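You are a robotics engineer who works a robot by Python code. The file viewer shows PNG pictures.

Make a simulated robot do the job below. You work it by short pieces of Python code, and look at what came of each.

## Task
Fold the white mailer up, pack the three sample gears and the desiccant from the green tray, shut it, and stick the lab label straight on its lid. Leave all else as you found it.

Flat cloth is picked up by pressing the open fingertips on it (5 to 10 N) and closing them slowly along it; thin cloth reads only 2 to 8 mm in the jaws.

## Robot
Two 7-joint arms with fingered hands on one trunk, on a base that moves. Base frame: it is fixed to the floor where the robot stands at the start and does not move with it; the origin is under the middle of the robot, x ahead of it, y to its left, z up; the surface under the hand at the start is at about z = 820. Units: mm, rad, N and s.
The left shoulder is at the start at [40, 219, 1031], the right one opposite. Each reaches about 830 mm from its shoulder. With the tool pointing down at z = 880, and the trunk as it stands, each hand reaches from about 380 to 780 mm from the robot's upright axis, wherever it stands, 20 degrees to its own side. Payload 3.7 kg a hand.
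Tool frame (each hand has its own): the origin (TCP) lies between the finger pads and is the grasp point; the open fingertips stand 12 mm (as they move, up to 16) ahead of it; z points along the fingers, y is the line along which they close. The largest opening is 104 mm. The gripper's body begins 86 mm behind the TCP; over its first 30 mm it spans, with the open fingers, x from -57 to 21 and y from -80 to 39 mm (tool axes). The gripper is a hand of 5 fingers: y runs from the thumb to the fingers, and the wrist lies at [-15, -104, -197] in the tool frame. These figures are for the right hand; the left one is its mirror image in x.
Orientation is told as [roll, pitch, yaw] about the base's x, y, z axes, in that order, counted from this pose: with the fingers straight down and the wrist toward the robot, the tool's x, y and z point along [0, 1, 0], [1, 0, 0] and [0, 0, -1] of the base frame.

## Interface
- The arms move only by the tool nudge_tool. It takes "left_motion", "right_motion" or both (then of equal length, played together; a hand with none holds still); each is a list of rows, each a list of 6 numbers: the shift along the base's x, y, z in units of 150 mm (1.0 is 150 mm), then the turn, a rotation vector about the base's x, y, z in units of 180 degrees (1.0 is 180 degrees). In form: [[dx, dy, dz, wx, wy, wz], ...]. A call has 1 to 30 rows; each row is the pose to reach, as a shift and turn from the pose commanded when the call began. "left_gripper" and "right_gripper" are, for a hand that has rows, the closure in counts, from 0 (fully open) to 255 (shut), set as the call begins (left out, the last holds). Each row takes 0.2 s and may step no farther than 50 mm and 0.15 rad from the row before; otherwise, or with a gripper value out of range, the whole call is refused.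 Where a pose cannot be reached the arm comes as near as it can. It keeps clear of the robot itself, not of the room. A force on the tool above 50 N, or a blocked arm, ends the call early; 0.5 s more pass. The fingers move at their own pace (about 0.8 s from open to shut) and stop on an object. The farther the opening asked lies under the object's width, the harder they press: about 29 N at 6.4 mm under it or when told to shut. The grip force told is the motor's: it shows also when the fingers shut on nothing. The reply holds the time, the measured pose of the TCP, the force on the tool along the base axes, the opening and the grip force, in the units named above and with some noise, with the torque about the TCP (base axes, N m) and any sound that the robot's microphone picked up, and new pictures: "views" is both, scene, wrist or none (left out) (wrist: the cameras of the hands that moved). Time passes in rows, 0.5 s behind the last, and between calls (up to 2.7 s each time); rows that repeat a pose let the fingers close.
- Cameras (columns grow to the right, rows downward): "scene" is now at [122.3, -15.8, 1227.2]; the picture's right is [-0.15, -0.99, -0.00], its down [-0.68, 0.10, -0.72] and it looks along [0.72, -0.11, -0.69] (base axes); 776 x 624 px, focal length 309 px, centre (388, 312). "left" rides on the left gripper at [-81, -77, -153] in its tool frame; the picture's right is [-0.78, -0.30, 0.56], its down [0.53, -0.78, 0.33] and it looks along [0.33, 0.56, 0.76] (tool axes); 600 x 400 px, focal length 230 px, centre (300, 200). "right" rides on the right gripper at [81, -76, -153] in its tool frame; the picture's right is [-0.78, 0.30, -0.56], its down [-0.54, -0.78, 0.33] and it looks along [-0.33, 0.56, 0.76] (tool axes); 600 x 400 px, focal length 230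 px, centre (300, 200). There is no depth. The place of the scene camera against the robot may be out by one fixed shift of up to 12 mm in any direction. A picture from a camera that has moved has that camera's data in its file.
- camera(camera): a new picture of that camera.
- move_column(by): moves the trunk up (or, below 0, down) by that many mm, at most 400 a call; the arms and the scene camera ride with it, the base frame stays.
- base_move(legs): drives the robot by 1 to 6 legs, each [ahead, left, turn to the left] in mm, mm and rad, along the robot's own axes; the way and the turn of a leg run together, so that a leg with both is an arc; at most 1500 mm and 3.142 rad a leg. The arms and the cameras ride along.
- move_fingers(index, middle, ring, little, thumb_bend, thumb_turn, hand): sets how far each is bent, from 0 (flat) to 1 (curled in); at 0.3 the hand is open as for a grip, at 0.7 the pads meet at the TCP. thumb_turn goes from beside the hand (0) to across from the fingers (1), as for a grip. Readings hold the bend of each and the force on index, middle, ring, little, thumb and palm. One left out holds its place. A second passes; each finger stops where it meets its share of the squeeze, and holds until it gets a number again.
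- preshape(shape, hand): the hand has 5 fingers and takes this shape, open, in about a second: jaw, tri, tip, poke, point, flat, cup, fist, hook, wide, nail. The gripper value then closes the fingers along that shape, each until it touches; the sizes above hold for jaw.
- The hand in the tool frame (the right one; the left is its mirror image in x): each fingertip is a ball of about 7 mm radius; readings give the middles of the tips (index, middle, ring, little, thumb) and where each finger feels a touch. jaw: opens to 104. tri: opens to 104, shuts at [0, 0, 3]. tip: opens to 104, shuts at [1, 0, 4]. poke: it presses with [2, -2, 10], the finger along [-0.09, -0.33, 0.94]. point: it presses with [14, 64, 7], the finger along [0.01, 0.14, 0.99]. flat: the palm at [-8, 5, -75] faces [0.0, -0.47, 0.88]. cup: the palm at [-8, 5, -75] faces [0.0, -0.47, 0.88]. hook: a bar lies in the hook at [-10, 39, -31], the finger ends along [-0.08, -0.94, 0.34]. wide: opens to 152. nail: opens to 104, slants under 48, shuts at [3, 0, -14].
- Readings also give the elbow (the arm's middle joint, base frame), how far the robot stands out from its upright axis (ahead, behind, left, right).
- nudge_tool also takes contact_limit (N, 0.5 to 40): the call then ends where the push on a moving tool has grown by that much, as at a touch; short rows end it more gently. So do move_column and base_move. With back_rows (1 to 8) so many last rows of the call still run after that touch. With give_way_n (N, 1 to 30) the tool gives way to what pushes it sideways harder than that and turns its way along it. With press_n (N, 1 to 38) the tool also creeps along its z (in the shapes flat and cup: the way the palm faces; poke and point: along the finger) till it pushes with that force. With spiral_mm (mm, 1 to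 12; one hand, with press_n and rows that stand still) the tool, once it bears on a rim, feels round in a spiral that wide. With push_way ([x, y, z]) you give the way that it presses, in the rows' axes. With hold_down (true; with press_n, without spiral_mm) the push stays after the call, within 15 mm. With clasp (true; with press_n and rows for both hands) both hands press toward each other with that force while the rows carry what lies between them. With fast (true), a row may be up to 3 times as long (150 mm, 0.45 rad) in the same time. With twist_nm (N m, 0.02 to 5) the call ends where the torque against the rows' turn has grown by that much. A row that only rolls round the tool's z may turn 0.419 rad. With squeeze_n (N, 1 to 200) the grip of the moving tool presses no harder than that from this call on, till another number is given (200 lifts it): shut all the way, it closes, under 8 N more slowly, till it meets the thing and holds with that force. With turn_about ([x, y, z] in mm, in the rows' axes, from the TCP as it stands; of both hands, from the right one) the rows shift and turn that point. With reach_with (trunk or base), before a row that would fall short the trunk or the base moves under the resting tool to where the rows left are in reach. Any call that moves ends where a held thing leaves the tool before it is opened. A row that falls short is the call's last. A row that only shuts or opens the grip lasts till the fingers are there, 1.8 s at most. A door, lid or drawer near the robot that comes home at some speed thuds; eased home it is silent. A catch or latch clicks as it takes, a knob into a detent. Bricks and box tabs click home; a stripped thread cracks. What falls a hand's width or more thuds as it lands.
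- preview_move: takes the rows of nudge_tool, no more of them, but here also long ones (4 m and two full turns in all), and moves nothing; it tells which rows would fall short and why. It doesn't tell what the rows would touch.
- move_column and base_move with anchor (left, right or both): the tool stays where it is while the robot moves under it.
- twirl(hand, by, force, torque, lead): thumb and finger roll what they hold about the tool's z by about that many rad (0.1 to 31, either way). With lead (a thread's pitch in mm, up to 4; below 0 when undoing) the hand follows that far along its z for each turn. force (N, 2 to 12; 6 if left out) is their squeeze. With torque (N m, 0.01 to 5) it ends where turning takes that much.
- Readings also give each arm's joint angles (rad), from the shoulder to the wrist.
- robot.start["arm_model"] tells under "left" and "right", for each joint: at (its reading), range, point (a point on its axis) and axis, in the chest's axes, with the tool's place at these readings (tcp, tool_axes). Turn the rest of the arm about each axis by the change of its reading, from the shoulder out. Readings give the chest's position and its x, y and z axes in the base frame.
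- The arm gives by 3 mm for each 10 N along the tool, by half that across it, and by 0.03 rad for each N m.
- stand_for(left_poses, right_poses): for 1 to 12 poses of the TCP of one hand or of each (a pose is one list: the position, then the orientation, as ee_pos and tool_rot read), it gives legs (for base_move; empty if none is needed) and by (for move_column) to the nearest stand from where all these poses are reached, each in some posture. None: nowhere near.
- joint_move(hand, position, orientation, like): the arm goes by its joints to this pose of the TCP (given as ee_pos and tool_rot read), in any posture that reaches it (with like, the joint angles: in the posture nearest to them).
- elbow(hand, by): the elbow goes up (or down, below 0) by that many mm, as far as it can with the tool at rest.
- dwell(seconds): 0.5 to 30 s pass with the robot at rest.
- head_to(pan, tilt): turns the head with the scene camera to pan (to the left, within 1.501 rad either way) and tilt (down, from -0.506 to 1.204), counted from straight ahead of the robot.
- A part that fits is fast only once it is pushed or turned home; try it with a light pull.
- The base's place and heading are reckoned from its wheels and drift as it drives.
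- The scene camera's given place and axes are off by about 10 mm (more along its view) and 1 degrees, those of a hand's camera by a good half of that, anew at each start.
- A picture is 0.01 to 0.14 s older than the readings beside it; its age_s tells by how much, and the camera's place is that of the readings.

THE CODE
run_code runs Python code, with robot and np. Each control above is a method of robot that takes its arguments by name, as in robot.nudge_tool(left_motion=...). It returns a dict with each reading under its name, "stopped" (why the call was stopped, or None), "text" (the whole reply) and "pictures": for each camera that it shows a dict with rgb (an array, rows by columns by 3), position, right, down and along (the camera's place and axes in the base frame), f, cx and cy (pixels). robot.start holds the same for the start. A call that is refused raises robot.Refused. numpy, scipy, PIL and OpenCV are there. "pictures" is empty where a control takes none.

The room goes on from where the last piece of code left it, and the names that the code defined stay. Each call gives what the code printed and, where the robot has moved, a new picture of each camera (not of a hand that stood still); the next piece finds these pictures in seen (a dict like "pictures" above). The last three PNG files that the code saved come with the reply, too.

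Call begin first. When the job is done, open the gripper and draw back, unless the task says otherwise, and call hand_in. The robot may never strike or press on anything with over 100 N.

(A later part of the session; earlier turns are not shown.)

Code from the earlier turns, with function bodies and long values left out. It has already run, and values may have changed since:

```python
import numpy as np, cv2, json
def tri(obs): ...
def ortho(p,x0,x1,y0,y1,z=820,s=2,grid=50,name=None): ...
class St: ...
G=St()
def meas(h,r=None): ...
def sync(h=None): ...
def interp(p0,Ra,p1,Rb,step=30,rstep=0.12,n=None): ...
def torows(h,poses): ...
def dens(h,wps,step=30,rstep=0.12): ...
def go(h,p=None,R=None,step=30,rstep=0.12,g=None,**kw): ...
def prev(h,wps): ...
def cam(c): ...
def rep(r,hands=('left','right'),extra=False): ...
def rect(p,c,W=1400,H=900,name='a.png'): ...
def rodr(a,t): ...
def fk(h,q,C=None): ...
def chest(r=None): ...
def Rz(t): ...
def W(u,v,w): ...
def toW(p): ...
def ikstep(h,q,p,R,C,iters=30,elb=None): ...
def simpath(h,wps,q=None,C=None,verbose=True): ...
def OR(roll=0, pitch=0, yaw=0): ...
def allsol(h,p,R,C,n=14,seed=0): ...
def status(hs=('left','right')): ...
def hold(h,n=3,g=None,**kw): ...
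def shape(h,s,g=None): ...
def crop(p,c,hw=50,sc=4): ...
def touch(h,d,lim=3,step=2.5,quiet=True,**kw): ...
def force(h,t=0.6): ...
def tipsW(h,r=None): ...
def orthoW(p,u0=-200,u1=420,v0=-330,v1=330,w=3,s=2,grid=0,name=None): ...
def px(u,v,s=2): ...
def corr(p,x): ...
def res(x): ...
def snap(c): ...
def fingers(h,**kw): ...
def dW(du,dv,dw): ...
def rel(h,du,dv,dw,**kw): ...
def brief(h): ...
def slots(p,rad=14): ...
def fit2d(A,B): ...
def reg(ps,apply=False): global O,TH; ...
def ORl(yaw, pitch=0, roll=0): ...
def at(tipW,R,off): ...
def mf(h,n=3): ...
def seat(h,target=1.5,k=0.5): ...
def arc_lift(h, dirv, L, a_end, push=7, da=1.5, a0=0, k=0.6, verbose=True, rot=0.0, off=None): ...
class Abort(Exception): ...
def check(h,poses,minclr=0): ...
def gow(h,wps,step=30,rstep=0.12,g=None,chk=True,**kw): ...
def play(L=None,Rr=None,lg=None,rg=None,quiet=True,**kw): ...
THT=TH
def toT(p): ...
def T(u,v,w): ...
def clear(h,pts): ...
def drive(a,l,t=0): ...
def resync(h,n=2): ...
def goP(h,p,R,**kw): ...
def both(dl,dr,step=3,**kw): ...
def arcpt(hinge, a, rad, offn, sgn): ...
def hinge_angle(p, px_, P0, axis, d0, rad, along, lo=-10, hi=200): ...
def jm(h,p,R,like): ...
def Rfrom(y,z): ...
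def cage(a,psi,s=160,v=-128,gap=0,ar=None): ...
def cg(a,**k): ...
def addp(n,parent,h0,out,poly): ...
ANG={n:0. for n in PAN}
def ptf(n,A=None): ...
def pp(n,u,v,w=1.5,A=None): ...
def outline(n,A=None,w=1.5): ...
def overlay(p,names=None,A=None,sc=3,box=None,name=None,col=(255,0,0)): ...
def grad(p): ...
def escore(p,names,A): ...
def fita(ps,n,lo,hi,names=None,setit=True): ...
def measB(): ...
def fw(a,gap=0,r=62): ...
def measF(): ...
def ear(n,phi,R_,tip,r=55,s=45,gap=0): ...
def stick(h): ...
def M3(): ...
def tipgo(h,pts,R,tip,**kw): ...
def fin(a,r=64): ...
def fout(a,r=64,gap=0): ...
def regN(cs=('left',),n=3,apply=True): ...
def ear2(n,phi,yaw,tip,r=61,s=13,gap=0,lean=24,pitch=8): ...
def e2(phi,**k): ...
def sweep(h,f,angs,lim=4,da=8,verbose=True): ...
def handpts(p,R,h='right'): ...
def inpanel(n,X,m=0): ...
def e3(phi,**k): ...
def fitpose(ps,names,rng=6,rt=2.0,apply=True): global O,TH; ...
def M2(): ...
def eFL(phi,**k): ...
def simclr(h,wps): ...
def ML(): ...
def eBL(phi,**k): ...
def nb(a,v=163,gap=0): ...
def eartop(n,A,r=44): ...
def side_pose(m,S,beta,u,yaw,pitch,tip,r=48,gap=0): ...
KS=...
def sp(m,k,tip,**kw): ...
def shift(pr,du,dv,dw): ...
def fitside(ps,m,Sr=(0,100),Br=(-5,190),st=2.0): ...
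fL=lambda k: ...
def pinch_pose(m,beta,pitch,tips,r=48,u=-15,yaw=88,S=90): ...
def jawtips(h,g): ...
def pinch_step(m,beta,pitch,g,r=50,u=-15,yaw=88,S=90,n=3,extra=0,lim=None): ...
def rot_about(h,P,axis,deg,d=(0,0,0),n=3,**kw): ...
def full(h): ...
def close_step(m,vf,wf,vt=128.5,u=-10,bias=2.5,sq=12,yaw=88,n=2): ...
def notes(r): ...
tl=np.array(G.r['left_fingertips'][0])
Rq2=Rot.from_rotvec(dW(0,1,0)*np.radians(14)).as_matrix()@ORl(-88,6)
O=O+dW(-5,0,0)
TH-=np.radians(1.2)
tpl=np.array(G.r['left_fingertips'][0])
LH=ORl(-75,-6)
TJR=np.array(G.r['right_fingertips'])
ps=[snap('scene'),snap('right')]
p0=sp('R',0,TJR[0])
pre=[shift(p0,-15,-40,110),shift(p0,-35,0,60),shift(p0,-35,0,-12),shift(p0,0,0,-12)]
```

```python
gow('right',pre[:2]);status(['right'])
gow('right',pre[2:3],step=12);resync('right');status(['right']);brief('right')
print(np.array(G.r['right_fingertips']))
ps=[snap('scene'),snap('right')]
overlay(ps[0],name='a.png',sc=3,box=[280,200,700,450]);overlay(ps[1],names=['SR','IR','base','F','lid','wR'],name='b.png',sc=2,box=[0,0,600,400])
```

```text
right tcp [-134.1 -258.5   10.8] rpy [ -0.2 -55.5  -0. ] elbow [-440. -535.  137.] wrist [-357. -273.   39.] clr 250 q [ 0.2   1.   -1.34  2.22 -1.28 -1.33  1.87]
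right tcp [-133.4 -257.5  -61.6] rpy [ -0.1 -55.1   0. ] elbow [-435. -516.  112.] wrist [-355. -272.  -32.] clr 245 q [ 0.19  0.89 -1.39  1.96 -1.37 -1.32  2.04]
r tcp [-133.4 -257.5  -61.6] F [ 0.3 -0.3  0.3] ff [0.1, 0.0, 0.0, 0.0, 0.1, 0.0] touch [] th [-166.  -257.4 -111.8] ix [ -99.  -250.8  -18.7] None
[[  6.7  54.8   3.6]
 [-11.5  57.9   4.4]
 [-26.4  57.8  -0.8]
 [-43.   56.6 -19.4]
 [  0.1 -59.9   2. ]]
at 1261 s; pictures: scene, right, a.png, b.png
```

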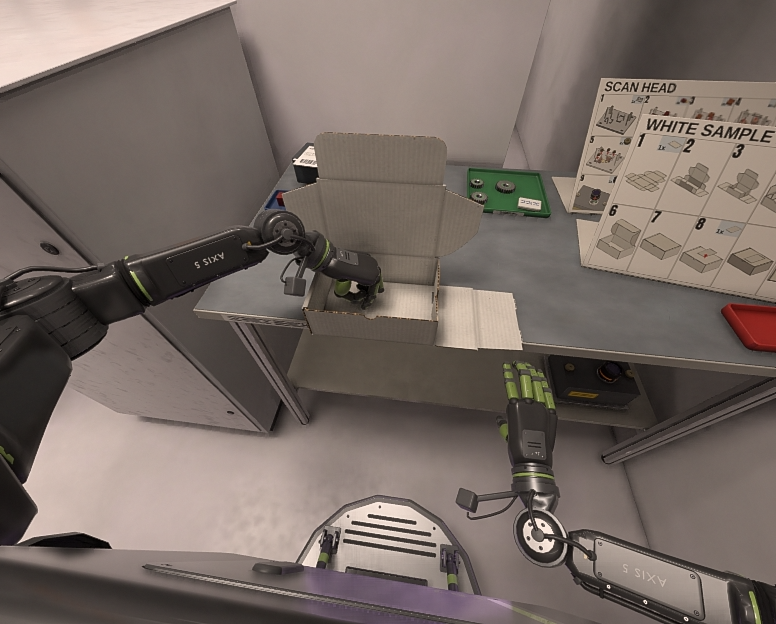

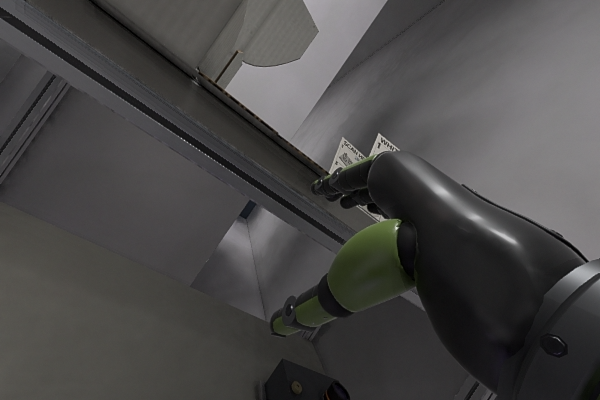

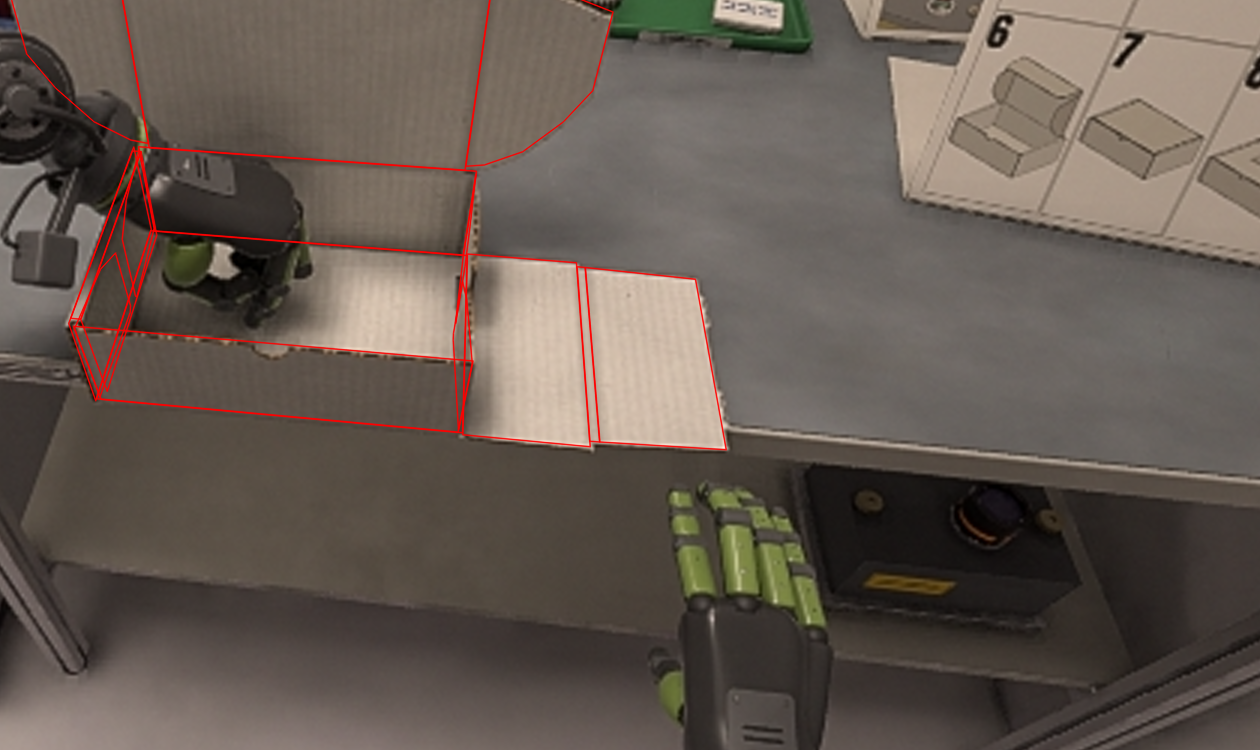

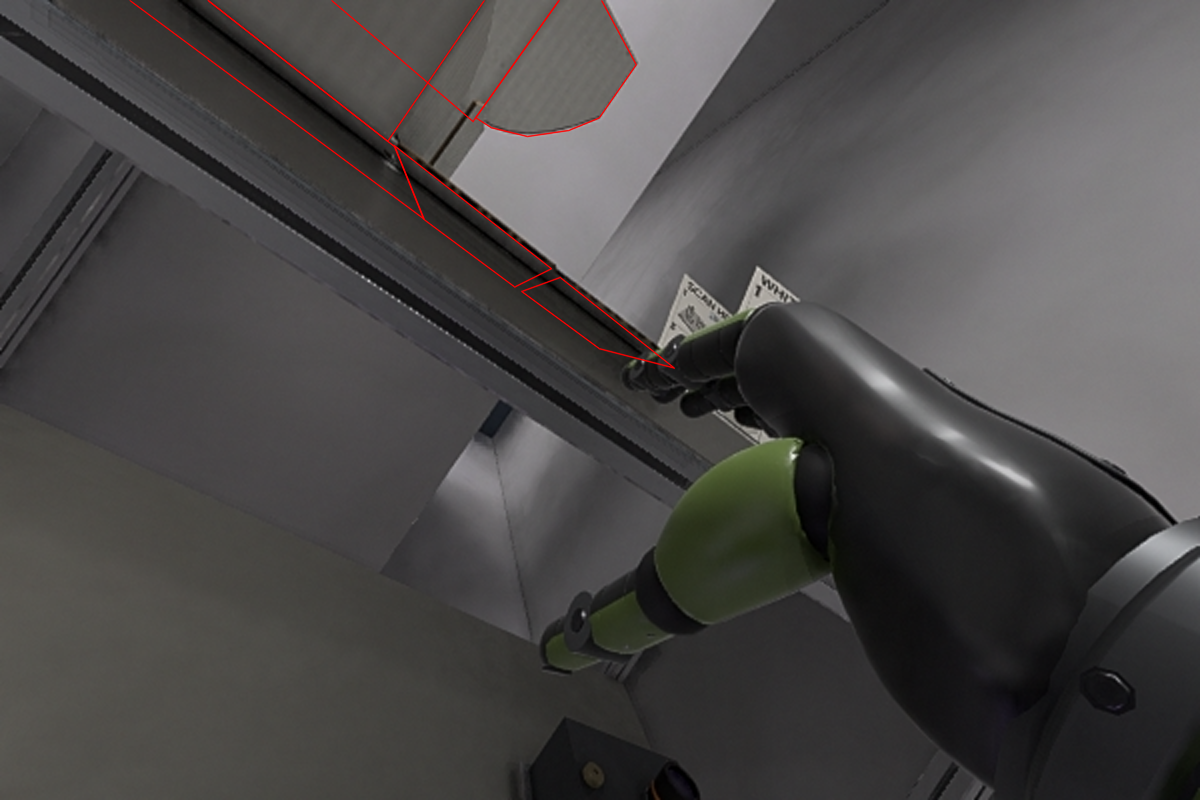

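```python
m='R';h='right'
f=lambda k:shift(sp(m,k,TJR[0],r=np.interp(k,[2,3,5,7],[48,42,44,48])),np.interp(k,[0,1],[-1.5,0]),0,0)
gow(h,[shift(f(0),0,0,-12)],step=3,contact_limit=3);mf(h);brief(h)
print(tipsW(h).round(1))
if not G.r['stopped']:
    sweep(h,f,(0,.5,1,1.5,2),lim=5,da=.25);status([h])
ps=[snap('scene'),snap('right')]
fitside(ps,'R',(0,60),(-5,60))
overlay(ps[0],name='a.png',sc=3,box=[280,200,700,450])
```

```text
r tcp [-102.8 -255.4  -59.3] F [-1.1 -0.5 -0.1] ff [0.0, 1.1, 0.0, 0.0, 0.0, 0.1] touch [(1, [-67.4, -265.3, 2.7])] th [-135.1 -255.  -109.7] ix [ -68.7 -248.9  -16.2] None
[[ -68.7 -248.9  -16.2]
 [ -66.  -266.3  -13.6]
 [ -70.7 -282.1  -11.3]
 [ -86.7 -298.6   -1.8]
 [-135.1 -255.  -109.7]]
0 r tcp [-100.8 -257.4  -51.4] F [-2.6  0.  -0.4] ff [0.1, 2.8, 0.0, 0.0, 0.1, 0.0] touch [(1, [-64.3, -267.1, 10.6])] th [-133.7 -257.3 -101.5] ix [ -66.3 -250.6   -8.7] None
0.5 r tcp [ -97.8 -260.5  -34.3] F [-1.7  0.3 -0.3] ff [0.0, 1.2, 0.1, 0.1, 0.0, 0.0] touch [(1, [-61.9, -268.9, 27.1])] th [-130.5 -263.1  -84.5] ix [ -63.9 -251.1    8.4] None
1 r tcp [ -97.1 -260.   -13.9] F [-2.8  0.3 -0.7] ff [0.0, 2.3, 0.1, 0.0, 0.0, 0.0] touch [(1, [-59.7, -265.6, 46.3])] th [-129.6 -264.6  -64.1] ix [ -63.9 -248.5   28.9] None
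1.5 r tcp [ -91.4 -258.8    6.5] F [-0.4 -0.3 -0.9] ff [0.1, 0.5, 0.0, 0.0, 0.1, 0.0] touch [(1, [-55.4, -258.5, 71.2])] th [-123.3 -267.2  -43.6] ix [ -58.9 -244.1   51.1] None
2 r tcp [ -89.2 -252.6   24.5] F [ 0.1 -0.4 -0.7] ff [0.8, 0.0, 0.0, 0.0, 0.0, 0.1] touch [(0, [-59.4, -228.4, 78.6])] th [-119.9 -265.1  -25.4] ix [ -57.  -233.2   71.1] None
right tcp [ -89.2 -252.6   24.5] rpy [ -0.2 -54.5  22.4] elbow [-423. -567.  197.] wrist [-289. -348.   57.] clr 185 q [ 0.39  1.19 -1.31  2.13 -1.37 -0.82  2.24]
side R S 44.0 beta -2.0
at 1282 s; pictures: scene, right, a.png
```

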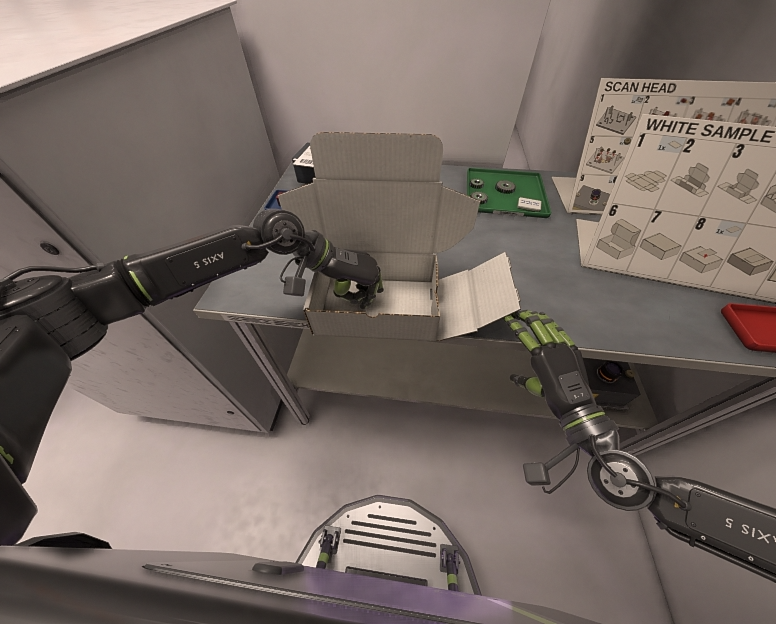

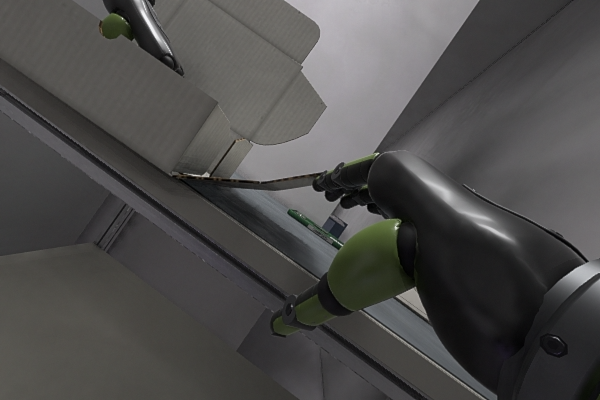

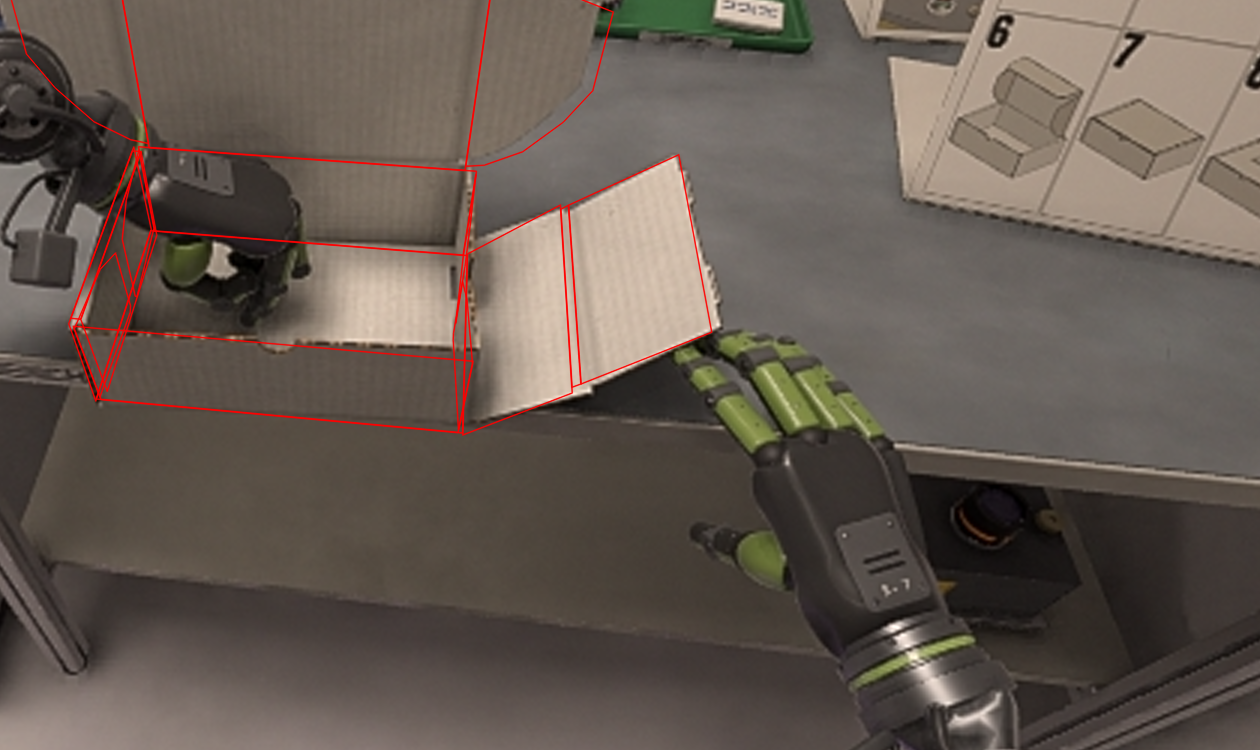

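```python
Oold,THold=O.copy(),TH
piv=W(-5,25,0)
names=['F','B','lid','tuck','wR','wL','base']
best=None
for dt in np.arange(0,10,0.25):
    TH=THold+np.radians(dt);O=piv+Rz(np.radians(dt))@(Oold-piv)
    s=sum(escore(p,names,ANG) for p in ps)
    if best is None or s>best[0]:best=(s,dt)
dt=best[1];print(best);TH=THold+np.radians(dt);O=piv+Rz(np.radians(dt))@(Oold-piv)
fitpose(ps,names,rng=2,rt=1)
fitside(ps,'R',(0,60),(-5,60),st=1)
print(tipsW('right').round(1))
overlay(ps[0],name='a.png',sc=4,box=[280,120,600,380]);overlay(ps[1],names=['SR','IR','base','F','lid','wR','tuck'],name='b.png',sc=3,box=[100,0,450,250])
```

```text
(np.float32(8279.964), np.float64(2.75))
pose [-0.25 -0.25  0.1 ] gain 1.01
side R S 32 beta 11.5
[[ -69.5 -230.    71.1]
 [ -63.4 -245.5   70.3]
 [ -62.8 -261.7   72.1]
 [ -72.3 -282.6   81.9]
 [-133.9 -258.8  -25.4]]
at 1282 s; pictures: a.png, b.png
```

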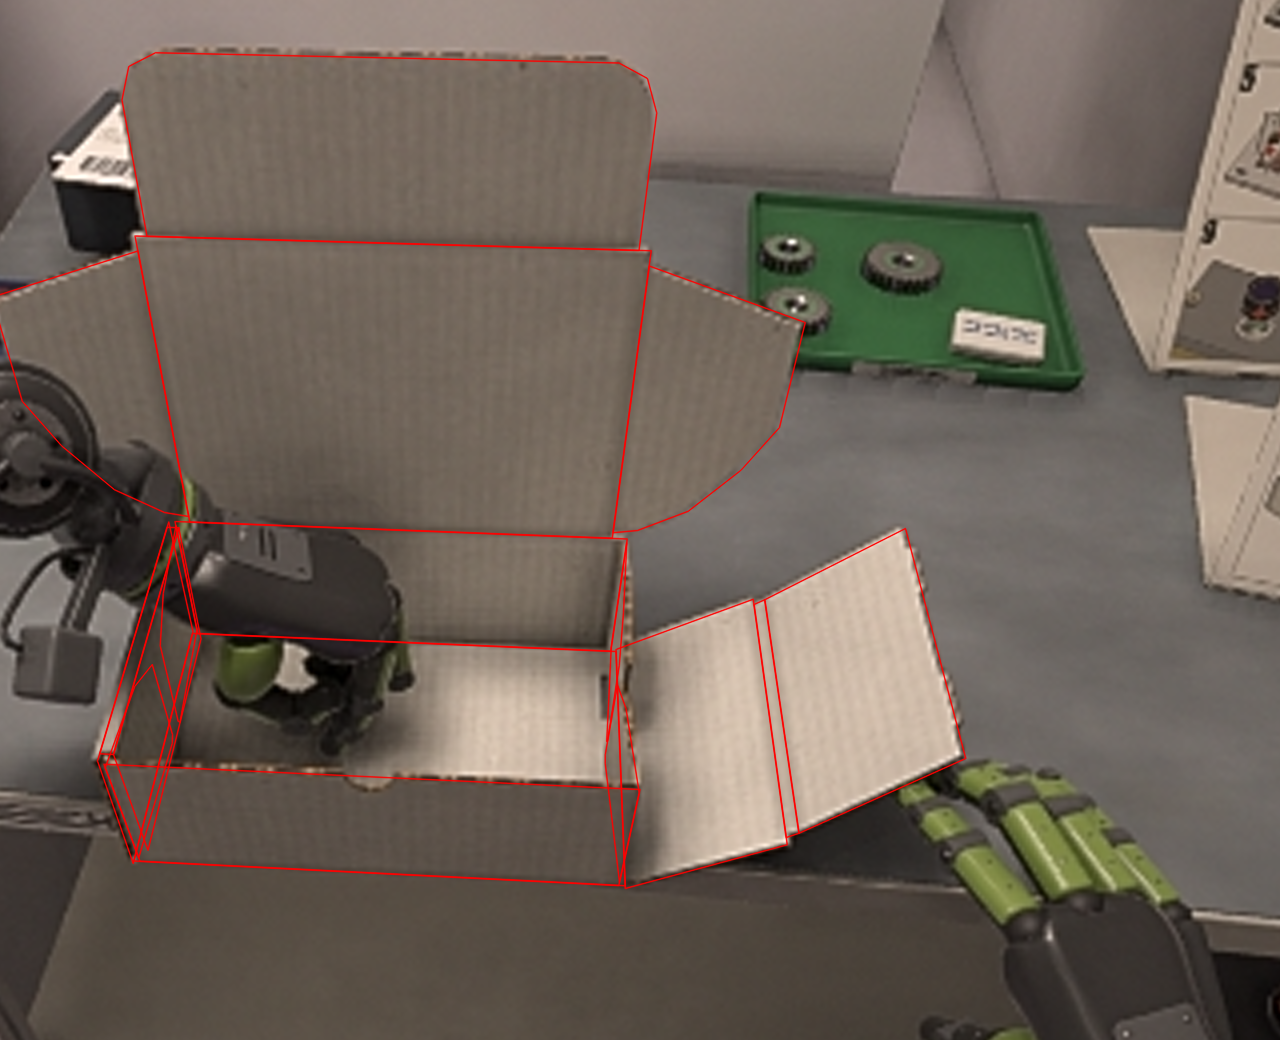

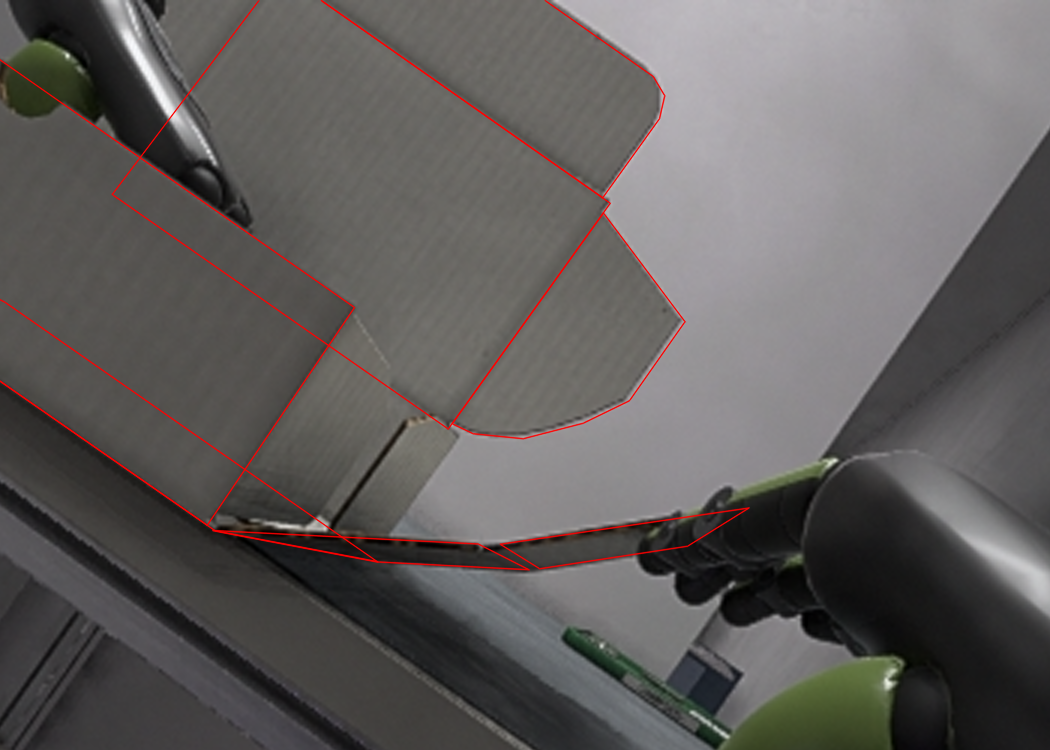

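```python
sweep(h,f,(2.25,2.5,3),lim=5,da=.25);status([h])
ps=[snap('scene'),snap('right')]
fitpose(ps,names,rng=2,rt=1)
fitside(ps,'R',(20,90),(-5,60),st=1.5)
print(tipsW('right').round(1))
overlay(ps[0],name='a.png',sc=4,box=[280,120,600,380])
simclr(h,[f(k) for k in (3.5,4,4.5,5,6,7)])
```

```text
2.25 r tcp [ -88.1 -247.    38.7] F [ 0.3 -0.8 -0.2] ff [0.7, 0.0, 0.0, 0.0, 0.0, 0.1] touch [(0, [-59.8, -220.3, 89.8])] th [-118.3 -263.   -10.6] ix [ -58.5 -224.1   83.3] None
2.5 r tcp [ -84.2 -238.9   49.9] F [-0.  -0.5 -0.8] ff [0.8, 0.0, 0.0, 0.1, 0.1, 0.1] touch [(0, [-51.8, -205.1, 97.5])] th [-113.6 -258.3    1.4] ix [ -55.7 -213.3   95.6] None
3 r tcp [ -77.8 -218.8   66.7] F [ 0.3 -0.8  0.1] ff [0.7, 0.1, 0.1, 0.0, 0.0, 0.1] touch [(0, [-53.0, -179.6, 104.2])] th [-104.1 -245.3   19.9] ix [ -56.4 -189.2  103.2] None
right tcp [ -77.8 -218.8   66.7] rpy [ -0.1 -49.5  45.3] elbow [-389. -554.  290.] wrist [-222. -383.  116.] clr 131 q [ 1.4   1.22 -2.11  2.02 -1.83 -0.54  3.02]
pose [-0.75  0.25  0.5 ] gain 1.02
side R S 54.5 beta 13.0
[[ -57.3 -188.9  103.2]
 [ -41.7 -196.8  109. ]
 [ -34.2 -211.1  111.2]
 [ -33.1 -233.4  122.4]
 [-105.5 -244.7   19.9]]
 err 6 clr 140 q=[ 1.7   1.12 -2.36  2.04 -1.68 -0.48  2.98] elbow=[-363. -540.  323.] wrist=[-204. -366.  149.] [('wR', 129), ('lid', 139)]
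 err 10 clr 153 q=[ 1.91  0.98 -2.53  2.05 -1.55 -0.45  2.98] elbow=[-332. -521.  363.] wrist=[-185. -347.  178.] [('wR', 108), ('lid', 125)]
 err 19 clr 162 q=[ 1.66  1.11 -2.05  2.04 -1.62 -0.02  2.98] elbow=[-356. -537.  321.] wrist=[-168. -340.  212.] [('wR', 90), ('lid', 117)]
 err 0 clr 174 q=[ 1.41  1.04 -1.64  1.92 -1.08  0.34  2.43] elbow=[-337. -525.  286.] wrist=[-127. -327.  233.] [('wR', 75), ('lid', 105)]
 err 0 clr 185 q=[ 1.38  0.83 -1.52  1.65 -0.91  0.71  2.16] elbow=[-286. -488.  274.] wrist=[ -57. -306.  248.] [('wR', 49), ('lid', 59)]
 err 0 clr 164 q=[ 1.3   0.64 -1.45  1.34 -0.8   0.97  1.87] elbow=[-249. -443.  249.] wrist=[  -1. -289.  219.] [('wR', 32), ('lid', 32)]
at 1292 s; pictures: scene, right, a.png
```

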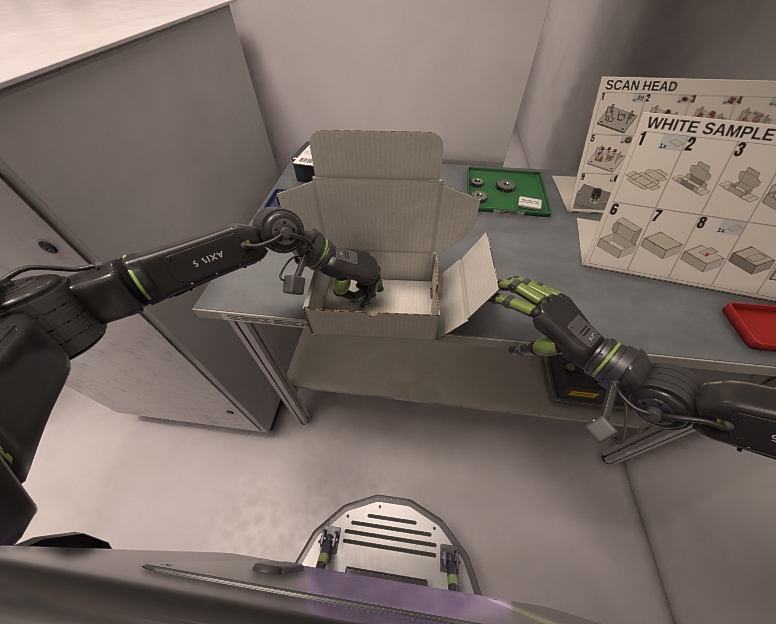

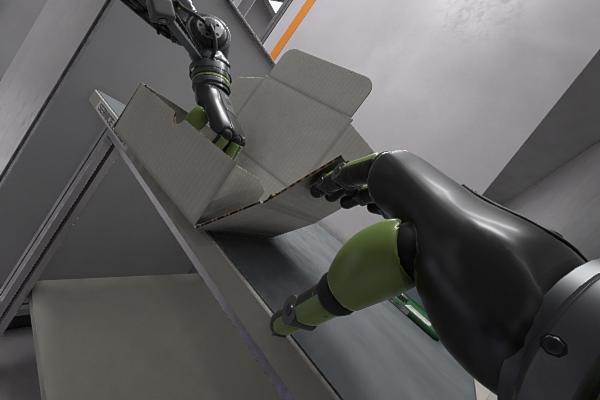

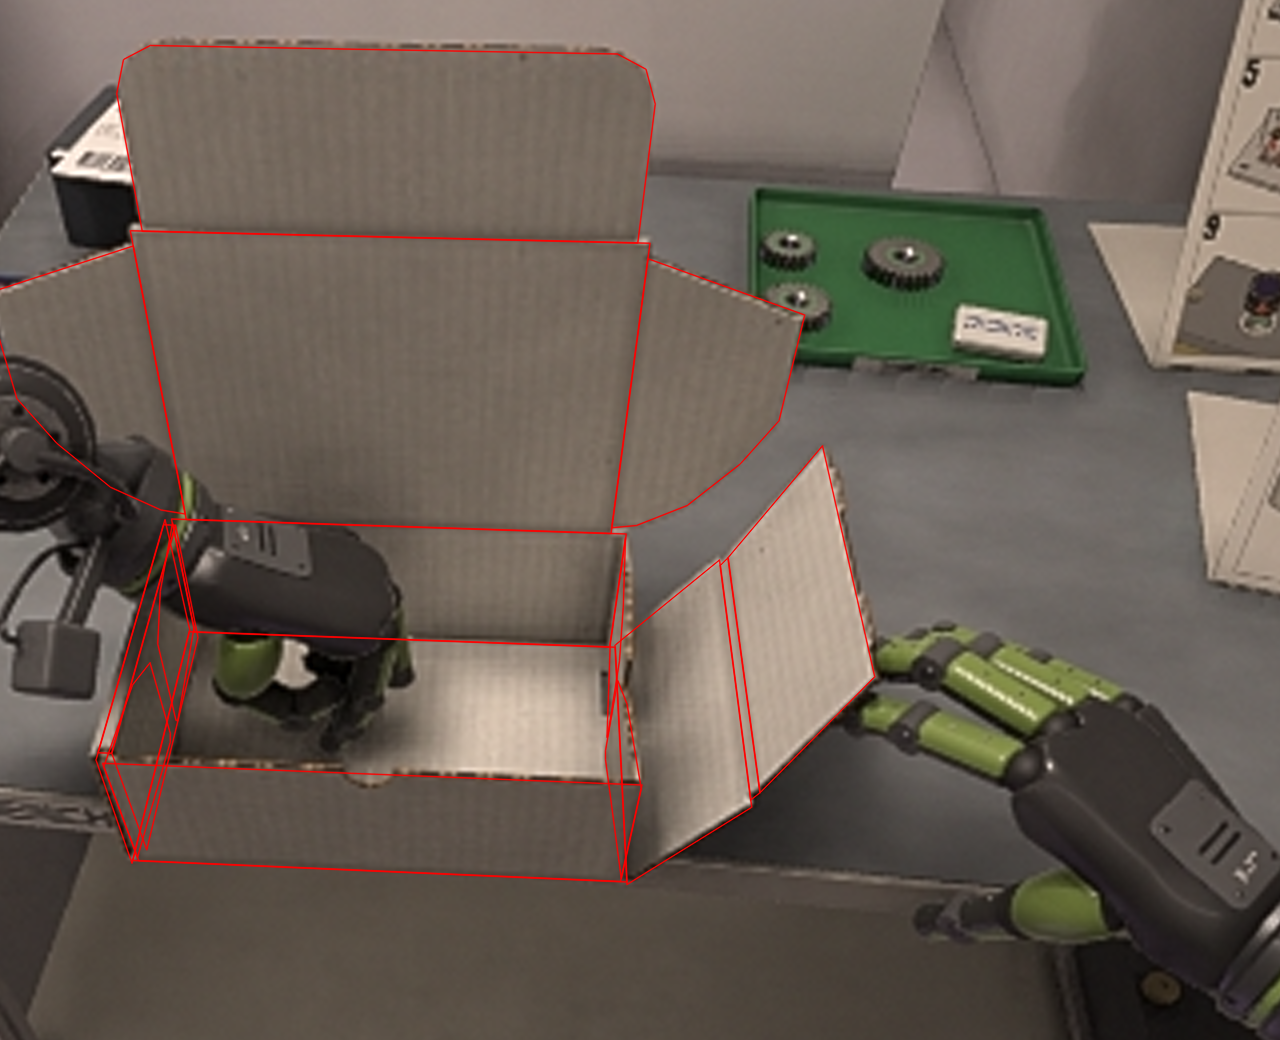

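```python
def ff(k,dy=0,dp=0):
    x=[np.interp(k,KS[:,0],KS[:,i]) for i in range(1,6)];x[3]+=dy;x[4]+=dp
    return side_pose('R',*x,TJR[0],r=np.interp(k,[2,3,5,7],[48,42,44,48]))
for dy,dp in((0,-8),(0,8),(-8,0),(8,0),(10,-8),(15,0)):
    print(dy,dp)
    simclr(h,[ff(3,dy,dp),ff(4,dy,dp),ff(5,dy,dp),ff(6,dy/2,dp/2)])
```

```text
0 -8
 err 0 clr 107 q=[ 1.59  1.03 -2.5   1.91 -1.73 -0.95  2.98] elbow=[-340. -528.  304.] wrist=[-220. -382.   79.] [('wR', 140), ('lid', 157)]
 err 11 clr 113 q=[ 1.78  0.97 -2.5   2.   -1.62 -0.65  2.98] elbow=[-324. -518.  341.] wrist=[-189. -350.  142.] [('wR', 110), ('lid', 126)]
 err 21 clr 137 q=[ 1.91  0.92 -2.41  2.02 -1.51 -0.28  2.98] elbow=[-314. -508.  370.] wrist=[-158. -322.  205.] [('wR', 76), ('lid', 108)]
 err 39 clr 167 q=[ 1.29  0.85 -1.44  1.64 -0.87  0.7   2.08] elbow=[-293. -490.  257.] wrist=[ -59. -314.  232.] [('wR', 49), ('lid', 60)]
0 8
 err 0 clr 141 q=[ 1.69  1.21 -2.34  2.07 -1.69 -0.4   2.98] elbow=[-390. -551.  318.] wrist=[-218. -381.  151.] [('wR', 138), ('lid', 154)]
 err 7 clr 163 q=[ 1.72  1.12 -2.12  2.07 -1.57 -0.03  2.98] elbow=[-360. -539.  329.] wrist=[-175. -343.  213.] [('wR', 105), ('lid', 124)]
 err 0 clr 188 q=[ 1.69  0.98 -1.89  1.92 -1.16  0.38  2.64] elbow=[-319. -516.  333.] wrist=[-118. -313.  265.] [('wR', 73), ('lid', 102)]
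 err 0 clr 208 q=[ 1.52  0.81 -1.68  1.65 -0.88  0.69  2.2 ] elbow=[-277. -484.  304.] wrist=[ -54. -297.  263.] [('wR', 48), ('lid', 57)]
-8 0
 err 0 clr 140 q=[ 1.3   1.23 -2.04  2.11 -1.46 -0.58  2.62] elbow=[-399. -551.  275.] wrist=[-247. -359.  115.] [('wR', 138), ('lid', 155)]
 err 0 clr 154 q=[ 1.52  1.16 -2.03  2.13 -1.06 -0.26  2.39] elbow=[-371. -543.  301.] wrist=[-204. -336.  178.] [('wR', 119), ('lid', 124)]
 err 0 clr 172 q=[ 1.9   0.95 -2.28  2.05 -0.71 -0.06  2.27] elbow=[-321. -513.  368.] wrist=[-156. -311.  233.] [('wR', 85), ('lid', 110)]
 err 0 clr 189 q=[ 1.61  0.85 -1.85  1.72 -0.7   0.5   2.09] elbow=[-285. -491.  321.] wrist=[ -72. -303.  248.] [('wR', 53), ('lid', 64)]
8 0
 err 32 clr 127 q=[ 1.41  1.18 -2.11  2.01 -1.84 -0.53  2.98] elbow=[-382. -546.  284.] wrist=[-218. -371.  117.] [('wR', 140), ('lid', 156)]
 err 50 clr 130 q=[ 1.51  1.08 -2.11  2.02 -1.77 -0.33  2.98] elbow=[-350. -533.  297.] wrist=[-188. -340.  147.] [('wR', 97), ('lid', 126)]
 err 65 clr 126 q=[ 1.32  0.99 -1.51  1.78 -0.84  0.54  2.12] elbow=[-326. -517.  271.] wrist=[ -96. -339.  233.] [('wR', 65), ('lid', 95)]
 err 0 clr 186 q=[ 1.38  0.8  -1.52  1.57 -0.84  0.79  2.05] elbow=[-278. -480.  274.] wrist=[ -41. -308.  248.] [('wR', 45), ('lid', 54)]
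10 -8
 err 40 clr 106 q=[ 1.31  1.12 -2.11  1.93 -1.9  -0.74  2.98] elbow=[-367. -538.  267.] wrist=[-218. -368.   81.] [('wR', 141), ('lid', 158)]
 err 59 clr 107 q=[ 1.41  1.05 -2.11  1.96 -1.85 -0.54  2.98] elbow=[-343. -528.  279.] wrist=[-194. -339.  111.] [('wR', 96), ('lid', 127)]
 err 107 clr 95 q=[ 1.41  0.95 -2.11  1.92 -1.87 -0.42  2.98] elbow=[-318. -512.  275.] wrist=[-180. -315.  107.] [('wR', 64), ('lid', 95)]
 err 97 clr 141 q=[ 1.63  0.81 -2.11  1.94 -1.73 -0.05  2.98] elbow=[-278. -485.  321.] wrist=[-139. -266.  183.] [('wR', 45), ('lid', 54)]
15 0
 err 56 clr 123 q=[ 1.41  1.15 -2.11  2.01 -1.88 -0.51  2.98] elbow=[-374. -543.  283.] wrist=[-213. -363.  116.] [('wR', 139), ('lid', 157)]
 err 91 clr 109 q=[ 1.41  1.05 -2.11  1.97 -1.89 -0.45  2.98] elbow=[-344. -528.  279.] wrist=[-196. -338.  112.] [('wR', 87), ('lid', 127)]
 err 88 clr 152 q=[ 1.65  0.92 -2.11  2.   -1.72 -0.06  2.98] elbow=[-304. -506.  322.] wrist=[-153. -292.  190.] [('wR', 58), ('lid', 86)]
 err 105 clr 144 q=[ 1.65  0.79 -2.11  1.94 -1.74 -0.03  2.98] elbow=[-275. -481.  324.] wrist=[-136. -261.  188.] [('wR', 42), ('lid', 49)]
at 1292 s; pictures: none, as the robot has not moved
```

```python
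f=lambda k:ff(k,np.interp(k,[3,5,6.5],[-8,-6,0]),0)
ok=sweep(h,f,(3,3.5,4,4.5,5),lim=5,da=.25);status([h])
ps=[snap('scene'),snap('right')]
fitpose(ps,names,rng=2,rt=1)
fitside(ps,'R',(60,100),(-5,60),st=1.5)
overlay(ps[0],name='a.png',sc=4,box=[280,120,600,380])
simclr(h,[f(k) for k in (5.5,6,6.5,7)])
```

```text
3 r tcp [ -81.5 -215.4   67.6] F [ 0.2 -0.8 -0.1] ff [0.7, 0.1, 0.0, 0.0, 0.0, 0.0] touch [(0, [-58.1, -185.1, 106.5])] th [-111.1 -237.9   20.6] ix [ -57.6 -190.6  100.2] None
3.5 r tcp [ -72.5 -200.1   81. ] F [ 0.  -0.7  0. ] ff [0.9, 0.0, 0.0, 0.0, 0.1, 0.0] touch [(0, [-42.8, -160.6, 116.1])] th [-103.6 -227.2   37.5] ix [ -47.1 -168.9  113.7] None
4 r tcp [ -64.6 -182.4   93. ] F [-0.1 -0.5  0.1] ff [0.7, 0.0, 0.0, 0.0, 0.0, 0.0] touch [(0, [-33.4, -135.5, 129.6])] th [ -96.2 -214.1   53.2] ix [ -36.4 -143.9  128.5] None
4.5 r tcp [ -57.7 -172.    99.9] F [-0.2 -0.8  0.3] ff [0.7, 0.1, 0.0, 0.0, 0.0, 0.1] touch [(0, [-28.4, -121.6, 129.3])] th [ -89.4 -208.8   64.8] ix [ -29.7 -130.7  129.5] None
5 r tcp [ -52.1 -157.7  106.1] F [ 0.3 -1.   0.5] ff [1.1, 0.1, 0.1, 0.0, 0.0, 0.0] touch [(0, [-25.0, -102.6, 129.2])] th [ -82.7 -200.    76.7] ix [ -25.8 -111.5  130.4] None
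right tcp [ -52.1 -157.7  106.1] rpy [  0.2 -27.5  54.2] elbow [-323. -515.  355.] wrist [-149. -314.  234.] clr 190 q [ 1.83  0.98 -2.18  2.02 -0.94  0.03  2.46]
pose [ 1.   -0.25 -0.4 ] gain 1.02
side R S 97.5 beta -0.5
 err 0 clr 189 q=[ 1.59  0.95 -1.84  1.86 -0.9   0.34  2.31] elbow=[-309. -513.  315.] wrist=[-107. -313.  243.] [('wR', 66), ('lid', 87)]
 err 0 clr 191 q=[ 1.51  0.85 -1.71  1.69 -0.8   0.58  2.13] elbow=[-283. -493.  302.] wrist=[ -64. -305.  248.] [('wR', 51), ('lid', 62)]
 err 0 clr 180 q=[ 1.44  0.74 -1.63  1.51 -0.72  0.77  1.94] elbow=[-261. -469.  283.] wrist=[ -29. -297.  235.] [('wR', 40), ('lid', 43)]
 err 0 clr 164 q=[ 1.39  0.65 -1.6   1.35 -0.68  0.91  1.8 ] elbow=[-244. -446.  269.] wrist=[  -1. -289.  219.] [('wR', 32), ('lid', 32)]
at 1306 s; pictures: scene, right, a.png
```

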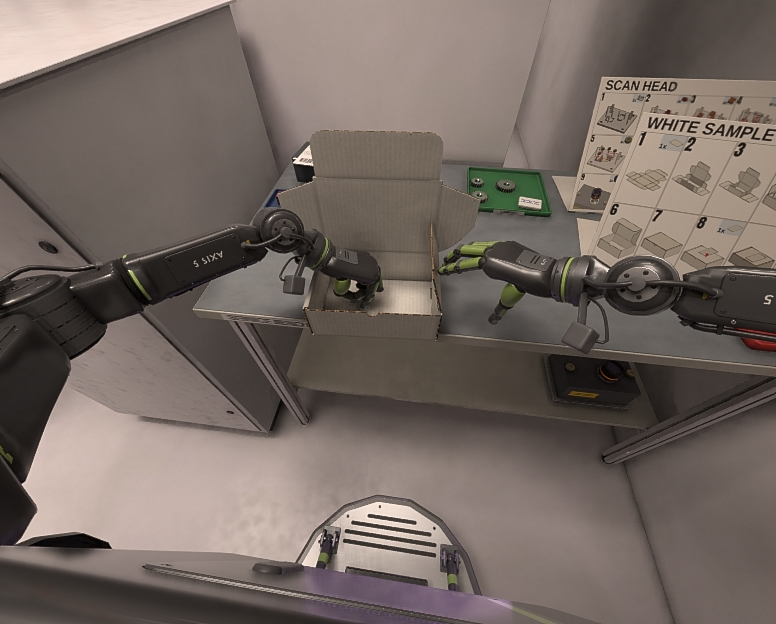

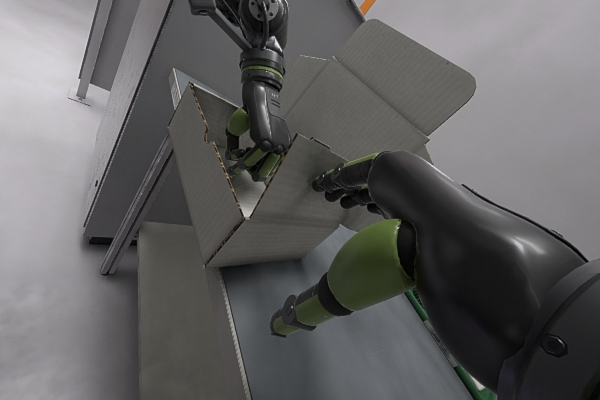

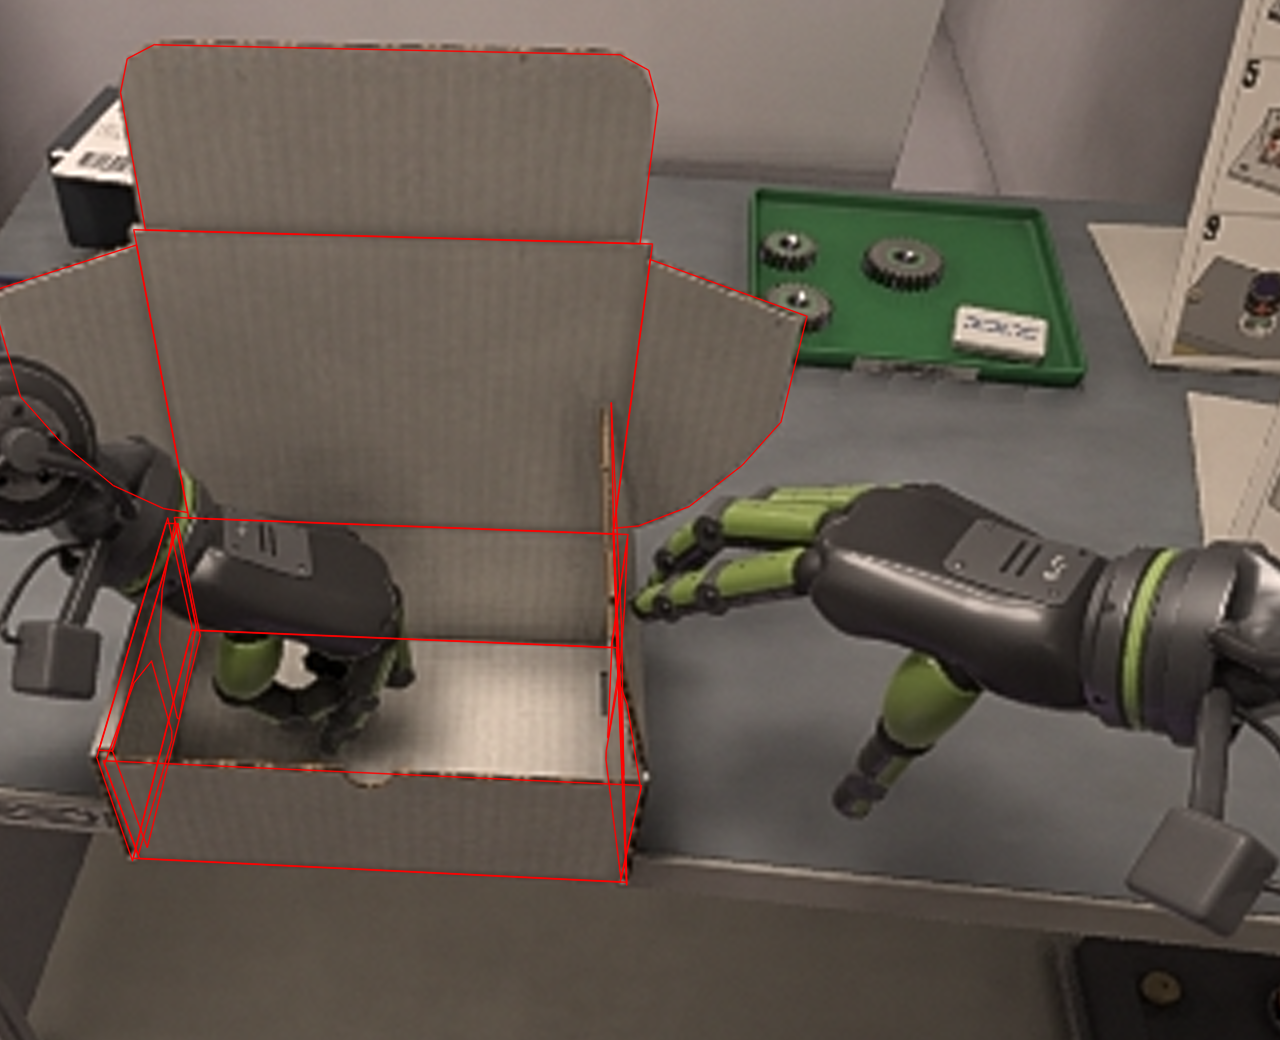

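```python
ok=sweep(h,f,(5.25,5.5,6,6.5,7),lim=6,da=.125);status([h])
ps=[snap('scene'),snap('right')]
fitpose(ps,names,rng=2,rt=1)
ANG.update({'SR':90.,'sR':45.,'IR':45.})
overlay(ps[0],name='a.png',sc=4,box=[280,120,600,380])
overlay(ps[1],names=['SR','IR','base','F','lid','wR','tuck'],name='b.png',sc=3,box=[100,0,450,350])
```

```text
5.25 r tcp [ -45.8 -153.5  106.9] F [ 0.1 -1.8 -0.1] ff [1.8, 0.0, 0.1, 0.0, 0.1, 0.1] touch [(0, [-23.0, -96.3, 129.0])] th [ -72.8 -198.8   78.4] ix [ -25.  -105.1  129.2] None
5.5 r tcp [ -40.1 -147.7  108. ] F [ 0.4 -1.4  1.3] ff [1.7, 0.1, 0.1, 0.0, 0.0, 0.0] touch [(0, [-24.6, -93.0, 124.3])] th [ -63.8 -195.6   80.8] ix [ -24.6 -101.4  124.6] None
6 r tcp [ -29.3 -137.7  103.5] F [-0.  -1.   1.9] ff [2.0, 0.0, 0.0, 0.1, 0.1, 0.1] touch [(0, [-20.9, -74.7, 121.7])] th [ -45.2 -190.1   79. ] ix [-19.3 -83.  122.4] None
6.5 r tcp [ -18.7 -125.6   91.4] F [-0.2 -1.1  1.3] ff [0.0, 1.6, 0.0, 0.0, 0.0, 0.0] touch [(1, [-2.8, -64.8, 104.9])] th [ -26.8 -179.8   67.3] ix [-16.  -70.3 110.6] None
7 r tcp [ -10.3 -117.7   74. ] F [ 0.2 -0.5  1.7] ff [0.1, 1.6, 0.0, 0.1, 0.0, 0.1] touch [(1, [1.0, -57.3, 86.7])] th [ -11.9 -172.5   49.8] ix [-14.1 -62.5  93.3] None
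right tcp [ -10.3 -117.7   74. ] rpy [ -0.2 -21.9  88.4] elbow [-241. -447.  274.] wrist [  -2. -288.  220.] clr 165 q [ 1.41  0.65 -1.64  1.36 -0.64  0.89  1.78]
pose [-0.25  1.    0.2 ] gain 1.03
at 1321 s; pictures: scene, right, a.png, b.png
```

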